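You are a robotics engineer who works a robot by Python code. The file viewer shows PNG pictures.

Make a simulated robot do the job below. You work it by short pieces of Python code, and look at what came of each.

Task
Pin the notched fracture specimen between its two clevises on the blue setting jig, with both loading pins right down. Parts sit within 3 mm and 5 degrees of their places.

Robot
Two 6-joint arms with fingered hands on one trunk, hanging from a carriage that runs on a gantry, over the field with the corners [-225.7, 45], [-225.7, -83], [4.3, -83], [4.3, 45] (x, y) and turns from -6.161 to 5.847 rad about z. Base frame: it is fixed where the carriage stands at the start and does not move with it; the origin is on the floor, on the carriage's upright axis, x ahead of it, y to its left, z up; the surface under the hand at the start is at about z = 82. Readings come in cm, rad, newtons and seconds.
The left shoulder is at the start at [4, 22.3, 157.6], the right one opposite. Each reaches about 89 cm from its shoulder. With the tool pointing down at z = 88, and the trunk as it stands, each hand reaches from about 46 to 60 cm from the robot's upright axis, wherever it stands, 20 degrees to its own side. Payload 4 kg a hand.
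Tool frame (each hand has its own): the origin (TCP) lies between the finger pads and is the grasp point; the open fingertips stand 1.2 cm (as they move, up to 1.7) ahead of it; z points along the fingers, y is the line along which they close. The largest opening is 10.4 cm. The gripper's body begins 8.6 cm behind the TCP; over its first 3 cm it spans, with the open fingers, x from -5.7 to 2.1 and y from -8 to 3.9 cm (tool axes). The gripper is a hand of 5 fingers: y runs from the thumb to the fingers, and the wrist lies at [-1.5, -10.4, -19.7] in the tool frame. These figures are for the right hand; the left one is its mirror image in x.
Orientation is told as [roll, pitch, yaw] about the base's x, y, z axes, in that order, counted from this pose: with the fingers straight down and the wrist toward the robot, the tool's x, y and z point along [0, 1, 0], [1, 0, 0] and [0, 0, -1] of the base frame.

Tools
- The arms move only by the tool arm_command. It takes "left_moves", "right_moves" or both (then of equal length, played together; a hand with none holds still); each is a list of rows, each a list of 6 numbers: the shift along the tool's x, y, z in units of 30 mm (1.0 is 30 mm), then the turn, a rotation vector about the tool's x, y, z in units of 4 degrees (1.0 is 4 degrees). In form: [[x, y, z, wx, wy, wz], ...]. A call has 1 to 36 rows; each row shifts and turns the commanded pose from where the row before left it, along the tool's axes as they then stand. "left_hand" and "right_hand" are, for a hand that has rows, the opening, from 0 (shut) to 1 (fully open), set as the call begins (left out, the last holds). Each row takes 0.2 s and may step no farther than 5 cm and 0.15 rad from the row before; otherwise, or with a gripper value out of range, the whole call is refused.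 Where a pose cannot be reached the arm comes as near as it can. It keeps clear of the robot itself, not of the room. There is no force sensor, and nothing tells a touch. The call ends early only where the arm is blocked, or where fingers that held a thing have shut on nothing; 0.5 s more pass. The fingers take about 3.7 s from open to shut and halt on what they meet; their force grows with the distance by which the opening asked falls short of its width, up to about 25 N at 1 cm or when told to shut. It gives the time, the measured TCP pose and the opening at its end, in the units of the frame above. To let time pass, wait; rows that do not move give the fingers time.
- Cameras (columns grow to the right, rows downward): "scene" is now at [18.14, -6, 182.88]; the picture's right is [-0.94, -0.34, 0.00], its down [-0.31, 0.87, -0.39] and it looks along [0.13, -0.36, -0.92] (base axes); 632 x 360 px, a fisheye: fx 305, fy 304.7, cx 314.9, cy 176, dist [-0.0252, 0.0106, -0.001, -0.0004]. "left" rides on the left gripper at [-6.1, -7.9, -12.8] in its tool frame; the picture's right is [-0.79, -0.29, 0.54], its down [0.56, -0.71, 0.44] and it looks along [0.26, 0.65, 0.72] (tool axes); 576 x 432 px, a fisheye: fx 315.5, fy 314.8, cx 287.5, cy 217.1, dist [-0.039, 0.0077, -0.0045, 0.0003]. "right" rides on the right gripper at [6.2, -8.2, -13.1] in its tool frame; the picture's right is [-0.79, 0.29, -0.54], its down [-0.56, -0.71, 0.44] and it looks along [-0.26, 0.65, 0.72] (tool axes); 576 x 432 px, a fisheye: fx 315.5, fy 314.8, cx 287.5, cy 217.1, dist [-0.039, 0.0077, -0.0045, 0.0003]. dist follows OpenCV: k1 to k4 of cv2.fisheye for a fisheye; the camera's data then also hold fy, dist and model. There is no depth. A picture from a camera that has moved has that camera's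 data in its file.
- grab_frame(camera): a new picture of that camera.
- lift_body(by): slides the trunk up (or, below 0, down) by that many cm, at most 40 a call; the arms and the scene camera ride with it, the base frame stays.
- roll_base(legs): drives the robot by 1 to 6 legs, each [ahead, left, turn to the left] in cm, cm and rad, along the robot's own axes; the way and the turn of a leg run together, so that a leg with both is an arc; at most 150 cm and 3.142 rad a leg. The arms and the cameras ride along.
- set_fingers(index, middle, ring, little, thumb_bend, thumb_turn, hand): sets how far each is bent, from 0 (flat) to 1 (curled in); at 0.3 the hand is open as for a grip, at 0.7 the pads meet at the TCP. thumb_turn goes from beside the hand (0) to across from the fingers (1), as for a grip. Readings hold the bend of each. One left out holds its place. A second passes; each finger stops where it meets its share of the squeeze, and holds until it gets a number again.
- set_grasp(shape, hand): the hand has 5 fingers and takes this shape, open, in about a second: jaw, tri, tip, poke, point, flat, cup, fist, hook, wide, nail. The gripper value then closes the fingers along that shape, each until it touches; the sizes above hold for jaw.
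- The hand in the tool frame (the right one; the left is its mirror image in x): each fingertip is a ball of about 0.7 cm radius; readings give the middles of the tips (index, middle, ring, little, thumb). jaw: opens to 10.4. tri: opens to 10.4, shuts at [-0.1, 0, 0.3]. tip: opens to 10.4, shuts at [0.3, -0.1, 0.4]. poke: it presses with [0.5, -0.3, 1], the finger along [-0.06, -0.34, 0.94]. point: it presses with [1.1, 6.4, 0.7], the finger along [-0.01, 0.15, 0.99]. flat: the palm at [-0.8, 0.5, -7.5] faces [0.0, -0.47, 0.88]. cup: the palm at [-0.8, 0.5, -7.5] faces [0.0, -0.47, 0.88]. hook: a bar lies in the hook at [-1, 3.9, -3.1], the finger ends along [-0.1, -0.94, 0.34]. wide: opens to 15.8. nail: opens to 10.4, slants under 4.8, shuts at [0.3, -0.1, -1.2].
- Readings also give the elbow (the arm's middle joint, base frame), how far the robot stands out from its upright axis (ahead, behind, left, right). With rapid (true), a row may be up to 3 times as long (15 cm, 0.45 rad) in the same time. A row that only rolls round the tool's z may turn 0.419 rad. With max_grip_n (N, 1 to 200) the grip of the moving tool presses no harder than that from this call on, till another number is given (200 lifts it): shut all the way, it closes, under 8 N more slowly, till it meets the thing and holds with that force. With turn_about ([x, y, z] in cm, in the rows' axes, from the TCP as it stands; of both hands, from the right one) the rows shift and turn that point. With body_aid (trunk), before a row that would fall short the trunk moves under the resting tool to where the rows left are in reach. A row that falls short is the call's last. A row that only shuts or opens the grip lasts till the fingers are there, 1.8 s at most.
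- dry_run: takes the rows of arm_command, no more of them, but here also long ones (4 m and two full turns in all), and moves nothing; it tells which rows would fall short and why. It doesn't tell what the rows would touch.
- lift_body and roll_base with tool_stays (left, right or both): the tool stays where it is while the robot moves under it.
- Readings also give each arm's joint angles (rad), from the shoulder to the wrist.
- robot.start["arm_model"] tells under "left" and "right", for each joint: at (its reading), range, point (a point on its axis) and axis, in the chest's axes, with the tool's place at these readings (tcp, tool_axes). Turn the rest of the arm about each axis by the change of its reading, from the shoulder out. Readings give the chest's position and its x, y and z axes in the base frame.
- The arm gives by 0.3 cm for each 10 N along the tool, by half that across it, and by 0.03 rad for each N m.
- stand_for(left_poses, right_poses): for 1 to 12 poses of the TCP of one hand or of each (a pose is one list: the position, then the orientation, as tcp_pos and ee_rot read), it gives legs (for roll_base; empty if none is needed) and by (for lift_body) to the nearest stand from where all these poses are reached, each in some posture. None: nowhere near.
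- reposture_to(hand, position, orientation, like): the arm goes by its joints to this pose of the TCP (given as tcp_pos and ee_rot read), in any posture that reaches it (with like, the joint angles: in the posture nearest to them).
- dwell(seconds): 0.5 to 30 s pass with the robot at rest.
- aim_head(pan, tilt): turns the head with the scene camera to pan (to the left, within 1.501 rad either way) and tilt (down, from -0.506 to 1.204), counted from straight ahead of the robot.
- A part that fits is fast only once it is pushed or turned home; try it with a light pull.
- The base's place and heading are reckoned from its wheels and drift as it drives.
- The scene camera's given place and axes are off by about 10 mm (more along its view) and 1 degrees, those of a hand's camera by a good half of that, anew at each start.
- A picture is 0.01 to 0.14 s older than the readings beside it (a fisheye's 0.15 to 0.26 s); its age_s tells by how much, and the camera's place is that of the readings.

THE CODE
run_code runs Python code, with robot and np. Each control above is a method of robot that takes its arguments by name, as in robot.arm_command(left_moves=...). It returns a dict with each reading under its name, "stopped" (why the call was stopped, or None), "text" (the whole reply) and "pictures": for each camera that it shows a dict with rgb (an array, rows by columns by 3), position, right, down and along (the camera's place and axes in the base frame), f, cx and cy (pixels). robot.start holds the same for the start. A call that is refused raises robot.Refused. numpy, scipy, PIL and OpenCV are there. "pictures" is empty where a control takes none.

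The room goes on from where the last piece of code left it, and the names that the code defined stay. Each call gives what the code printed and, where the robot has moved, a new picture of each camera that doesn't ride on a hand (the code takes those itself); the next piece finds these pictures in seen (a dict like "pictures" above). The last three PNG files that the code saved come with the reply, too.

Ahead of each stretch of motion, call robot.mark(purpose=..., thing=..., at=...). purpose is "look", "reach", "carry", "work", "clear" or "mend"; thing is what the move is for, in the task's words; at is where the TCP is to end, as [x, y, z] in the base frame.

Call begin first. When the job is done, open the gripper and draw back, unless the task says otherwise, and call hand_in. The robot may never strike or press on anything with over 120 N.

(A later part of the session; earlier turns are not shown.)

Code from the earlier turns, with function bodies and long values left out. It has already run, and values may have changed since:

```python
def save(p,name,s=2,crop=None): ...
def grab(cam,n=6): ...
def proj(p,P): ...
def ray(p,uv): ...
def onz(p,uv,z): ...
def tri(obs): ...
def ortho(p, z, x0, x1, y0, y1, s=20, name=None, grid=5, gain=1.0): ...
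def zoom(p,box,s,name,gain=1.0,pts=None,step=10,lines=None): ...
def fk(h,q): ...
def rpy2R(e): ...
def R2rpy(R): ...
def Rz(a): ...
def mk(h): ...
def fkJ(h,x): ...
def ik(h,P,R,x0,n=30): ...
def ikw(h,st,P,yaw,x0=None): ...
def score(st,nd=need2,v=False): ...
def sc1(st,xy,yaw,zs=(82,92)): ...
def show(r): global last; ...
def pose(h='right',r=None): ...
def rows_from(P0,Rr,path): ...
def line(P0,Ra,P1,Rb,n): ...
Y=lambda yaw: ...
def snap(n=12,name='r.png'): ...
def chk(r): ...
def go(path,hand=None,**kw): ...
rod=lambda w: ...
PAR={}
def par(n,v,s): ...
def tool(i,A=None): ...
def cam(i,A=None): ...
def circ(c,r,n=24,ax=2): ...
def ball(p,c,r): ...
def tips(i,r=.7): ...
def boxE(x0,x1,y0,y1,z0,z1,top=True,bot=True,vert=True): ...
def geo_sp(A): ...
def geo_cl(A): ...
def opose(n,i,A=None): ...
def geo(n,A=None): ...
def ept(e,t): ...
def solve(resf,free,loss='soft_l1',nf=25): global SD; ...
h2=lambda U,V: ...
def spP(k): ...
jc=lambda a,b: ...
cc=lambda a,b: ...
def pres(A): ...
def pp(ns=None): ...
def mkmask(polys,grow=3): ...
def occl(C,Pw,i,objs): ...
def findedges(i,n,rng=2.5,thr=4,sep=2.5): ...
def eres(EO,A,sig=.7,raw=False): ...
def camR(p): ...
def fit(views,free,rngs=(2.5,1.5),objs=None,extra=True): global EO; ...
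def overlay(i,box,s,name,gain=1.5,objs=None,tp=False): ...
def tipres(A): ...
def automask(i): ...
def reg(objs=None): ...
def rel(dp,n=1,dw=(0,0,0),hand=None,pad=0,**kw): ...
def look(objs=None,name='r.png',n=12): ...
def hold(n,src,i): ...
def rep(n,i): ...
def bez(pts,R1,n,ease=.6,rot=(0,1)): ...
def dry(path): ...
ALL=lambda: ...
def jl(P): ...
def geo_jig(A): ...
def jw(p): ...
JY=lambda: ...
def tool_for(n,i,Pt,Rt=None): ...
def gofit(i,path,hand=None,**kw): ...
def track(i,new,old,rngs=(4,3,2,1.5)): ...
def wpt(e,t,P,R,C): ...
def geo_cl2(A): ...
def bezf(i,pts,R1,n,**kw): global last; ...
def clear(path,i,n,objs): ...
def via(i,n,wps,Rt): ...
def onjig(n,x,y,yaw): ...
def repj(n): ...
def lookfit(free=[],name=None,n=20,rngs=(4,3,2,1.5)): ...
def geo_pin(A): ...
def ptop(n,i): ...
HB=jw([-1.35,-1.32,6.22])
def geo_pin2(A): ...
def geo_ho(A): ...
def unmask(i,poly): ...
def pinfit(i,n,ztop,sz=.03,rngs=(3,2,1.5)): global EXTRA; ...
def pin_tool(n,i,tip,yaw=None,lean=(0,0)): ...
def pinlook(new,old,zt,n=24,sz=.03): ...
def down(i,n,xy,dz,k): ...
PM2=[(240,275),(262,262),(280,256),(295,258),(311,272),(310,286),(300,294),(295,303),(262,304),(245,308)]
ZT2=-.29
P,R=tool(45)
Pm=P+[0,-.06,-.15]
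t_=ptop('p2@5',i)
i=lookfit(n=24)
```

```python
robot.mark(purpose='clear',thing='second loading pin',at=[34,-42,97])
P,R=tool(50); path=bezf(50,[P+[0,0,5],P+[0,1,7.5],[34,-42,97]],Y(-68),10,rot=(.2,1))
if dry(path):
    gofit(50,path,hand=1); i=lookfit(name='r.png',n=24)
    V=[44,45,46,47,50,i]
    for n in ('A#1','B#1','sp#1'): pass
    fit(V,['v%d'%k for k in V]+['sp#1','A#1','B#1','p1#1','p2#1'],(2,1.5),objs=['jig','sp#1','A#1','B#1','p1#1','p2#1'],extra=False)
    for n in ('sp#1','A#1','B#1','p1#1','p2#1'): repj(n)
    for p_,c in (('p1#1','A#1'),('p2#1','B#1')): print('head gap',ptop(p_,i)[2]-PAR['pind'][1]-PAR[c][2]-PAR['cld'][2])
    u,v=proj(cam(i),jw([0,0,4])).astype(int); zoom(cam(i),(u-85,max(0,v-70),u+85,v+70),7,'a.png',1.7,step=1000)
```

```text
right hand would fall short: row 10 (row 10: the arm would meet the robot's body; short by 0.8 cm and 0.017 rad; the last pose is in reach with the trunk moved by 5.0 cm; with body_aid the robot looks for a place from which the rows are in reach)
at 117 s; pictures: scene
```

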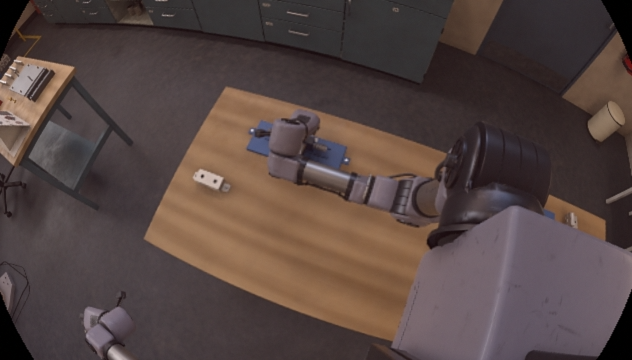

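```python
for tgt,yw in [([34,-44,95],-68),([35,-45,95],-68),([33,-47,95],-62)]:
    path=bezf(50,[P+[0,0,5],P+[0,1,7],tgt],Y(yw),10,rot=(.2,1))
    ok=dry(path)
    if ok: break
if ok:
    robot.mark(purpose='clear',thing='second loading pin',at=tgt)
    gofit(50,path,hand=1,max_grip_n=200); robot.dwell(seconds=0.5); i=lookfit(name='r.png',n=24)
    V=[44,45,46,47,50,i]
    fit(V,['v%d'%k for k in V]+['sp#1','A#1','B#1','p1#1','p2#1'],(2,1.5),objs=['jig','sp#1','A#1','B#1','p1#1','p2#1'],extra=False)
    for n in ('sp#1','A#1','B#1','p1#1','p2#1'): repj(n)
    for p_,c in (('p1#1','A#1'),('p2#1','B#1')): print('head gap',ptop(p_,i)[2]-PAR['pind'][1]-PAR[c][2]-PAR['cld'][2])
    u,v=proj(cam(i),jw([0,0,4])).astype(int); zoom(cam(i),(u-85,max(0,v-70),u+85,v+70),7,'a.png',1.7,step=1000)
```

```text
every row is in reach
t 119.8 stop None | R [33.87, -44.14, 95.11] [  0.52  -0.23 -68.18] gap 9.65 q [-0.335, -0.119, 0.0, 2.14, -0.693, -1.492, 1.079]
t 120.8 stop None | R [33.89, -44.12, 95.1] [  0.52  -0.23 -68.18] gap 9.65 q [-0.333, -0.119, 0.0, 2.14, -0.691, -1.492, 1.079]
view 51
edges 765 mad 0.157
edges 745 mad 0.147
v51 [ 0.062  0.092  0.044  0.002  0.002 -0.001] +- [0.022 0.032 0.032 0.001 0.001 0.001]
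edges 4387 mad 0.132
sp#1 in jig [0.01 0.62 2.48] [  0.01  -0.02 -89.15]
A#1 in jig [ 1.37 -1.19  1.19] [  0.02  -0.02 179.65]
B#1 in jig [-1.34 -1.3   1.15] [ 0.14  0.1  -0.36]
p1#1 in jig [ 1.4  -1.21  1.36] [ 0.14 -0.    0.57]
p2#1 in jig [-1.33 -1.29  1.36] [ 0.05 -0.02  0.57]
head gap -0.0329774322829719
head gap 0.009873071481242057
at 121 s; pictures: scene, r.png, a.png
```

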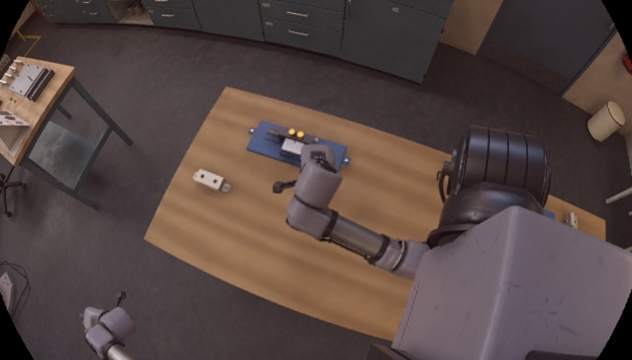

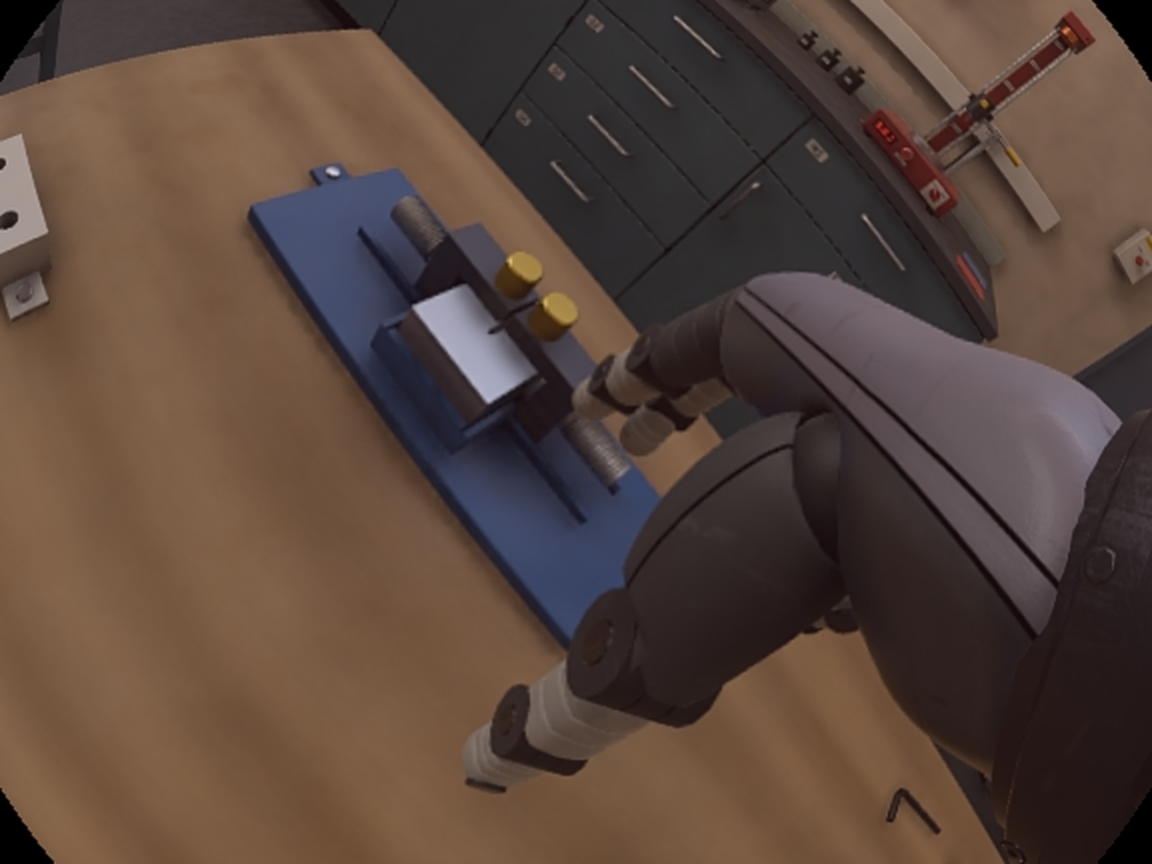

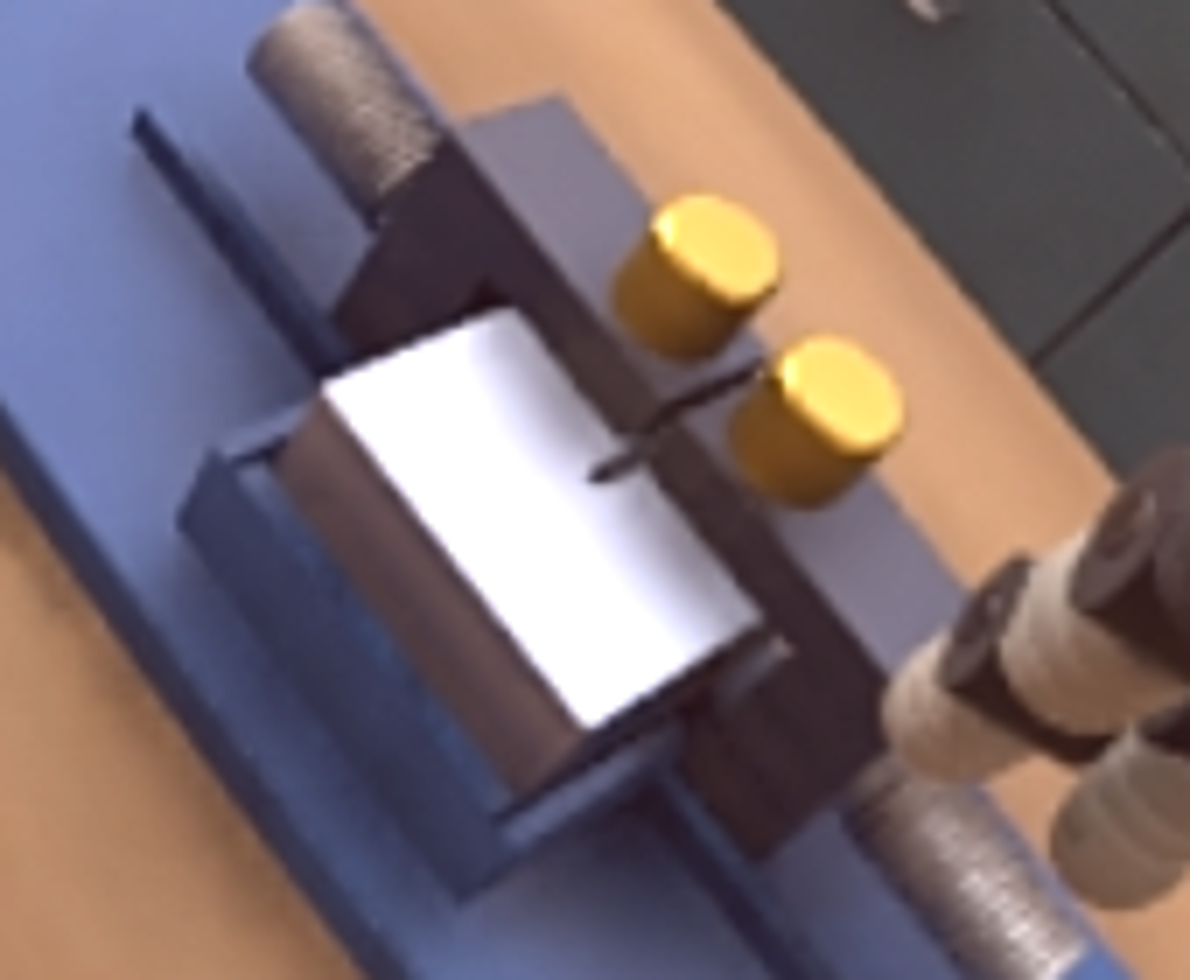

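Request:
hand_in()

```text
Handed in.
```

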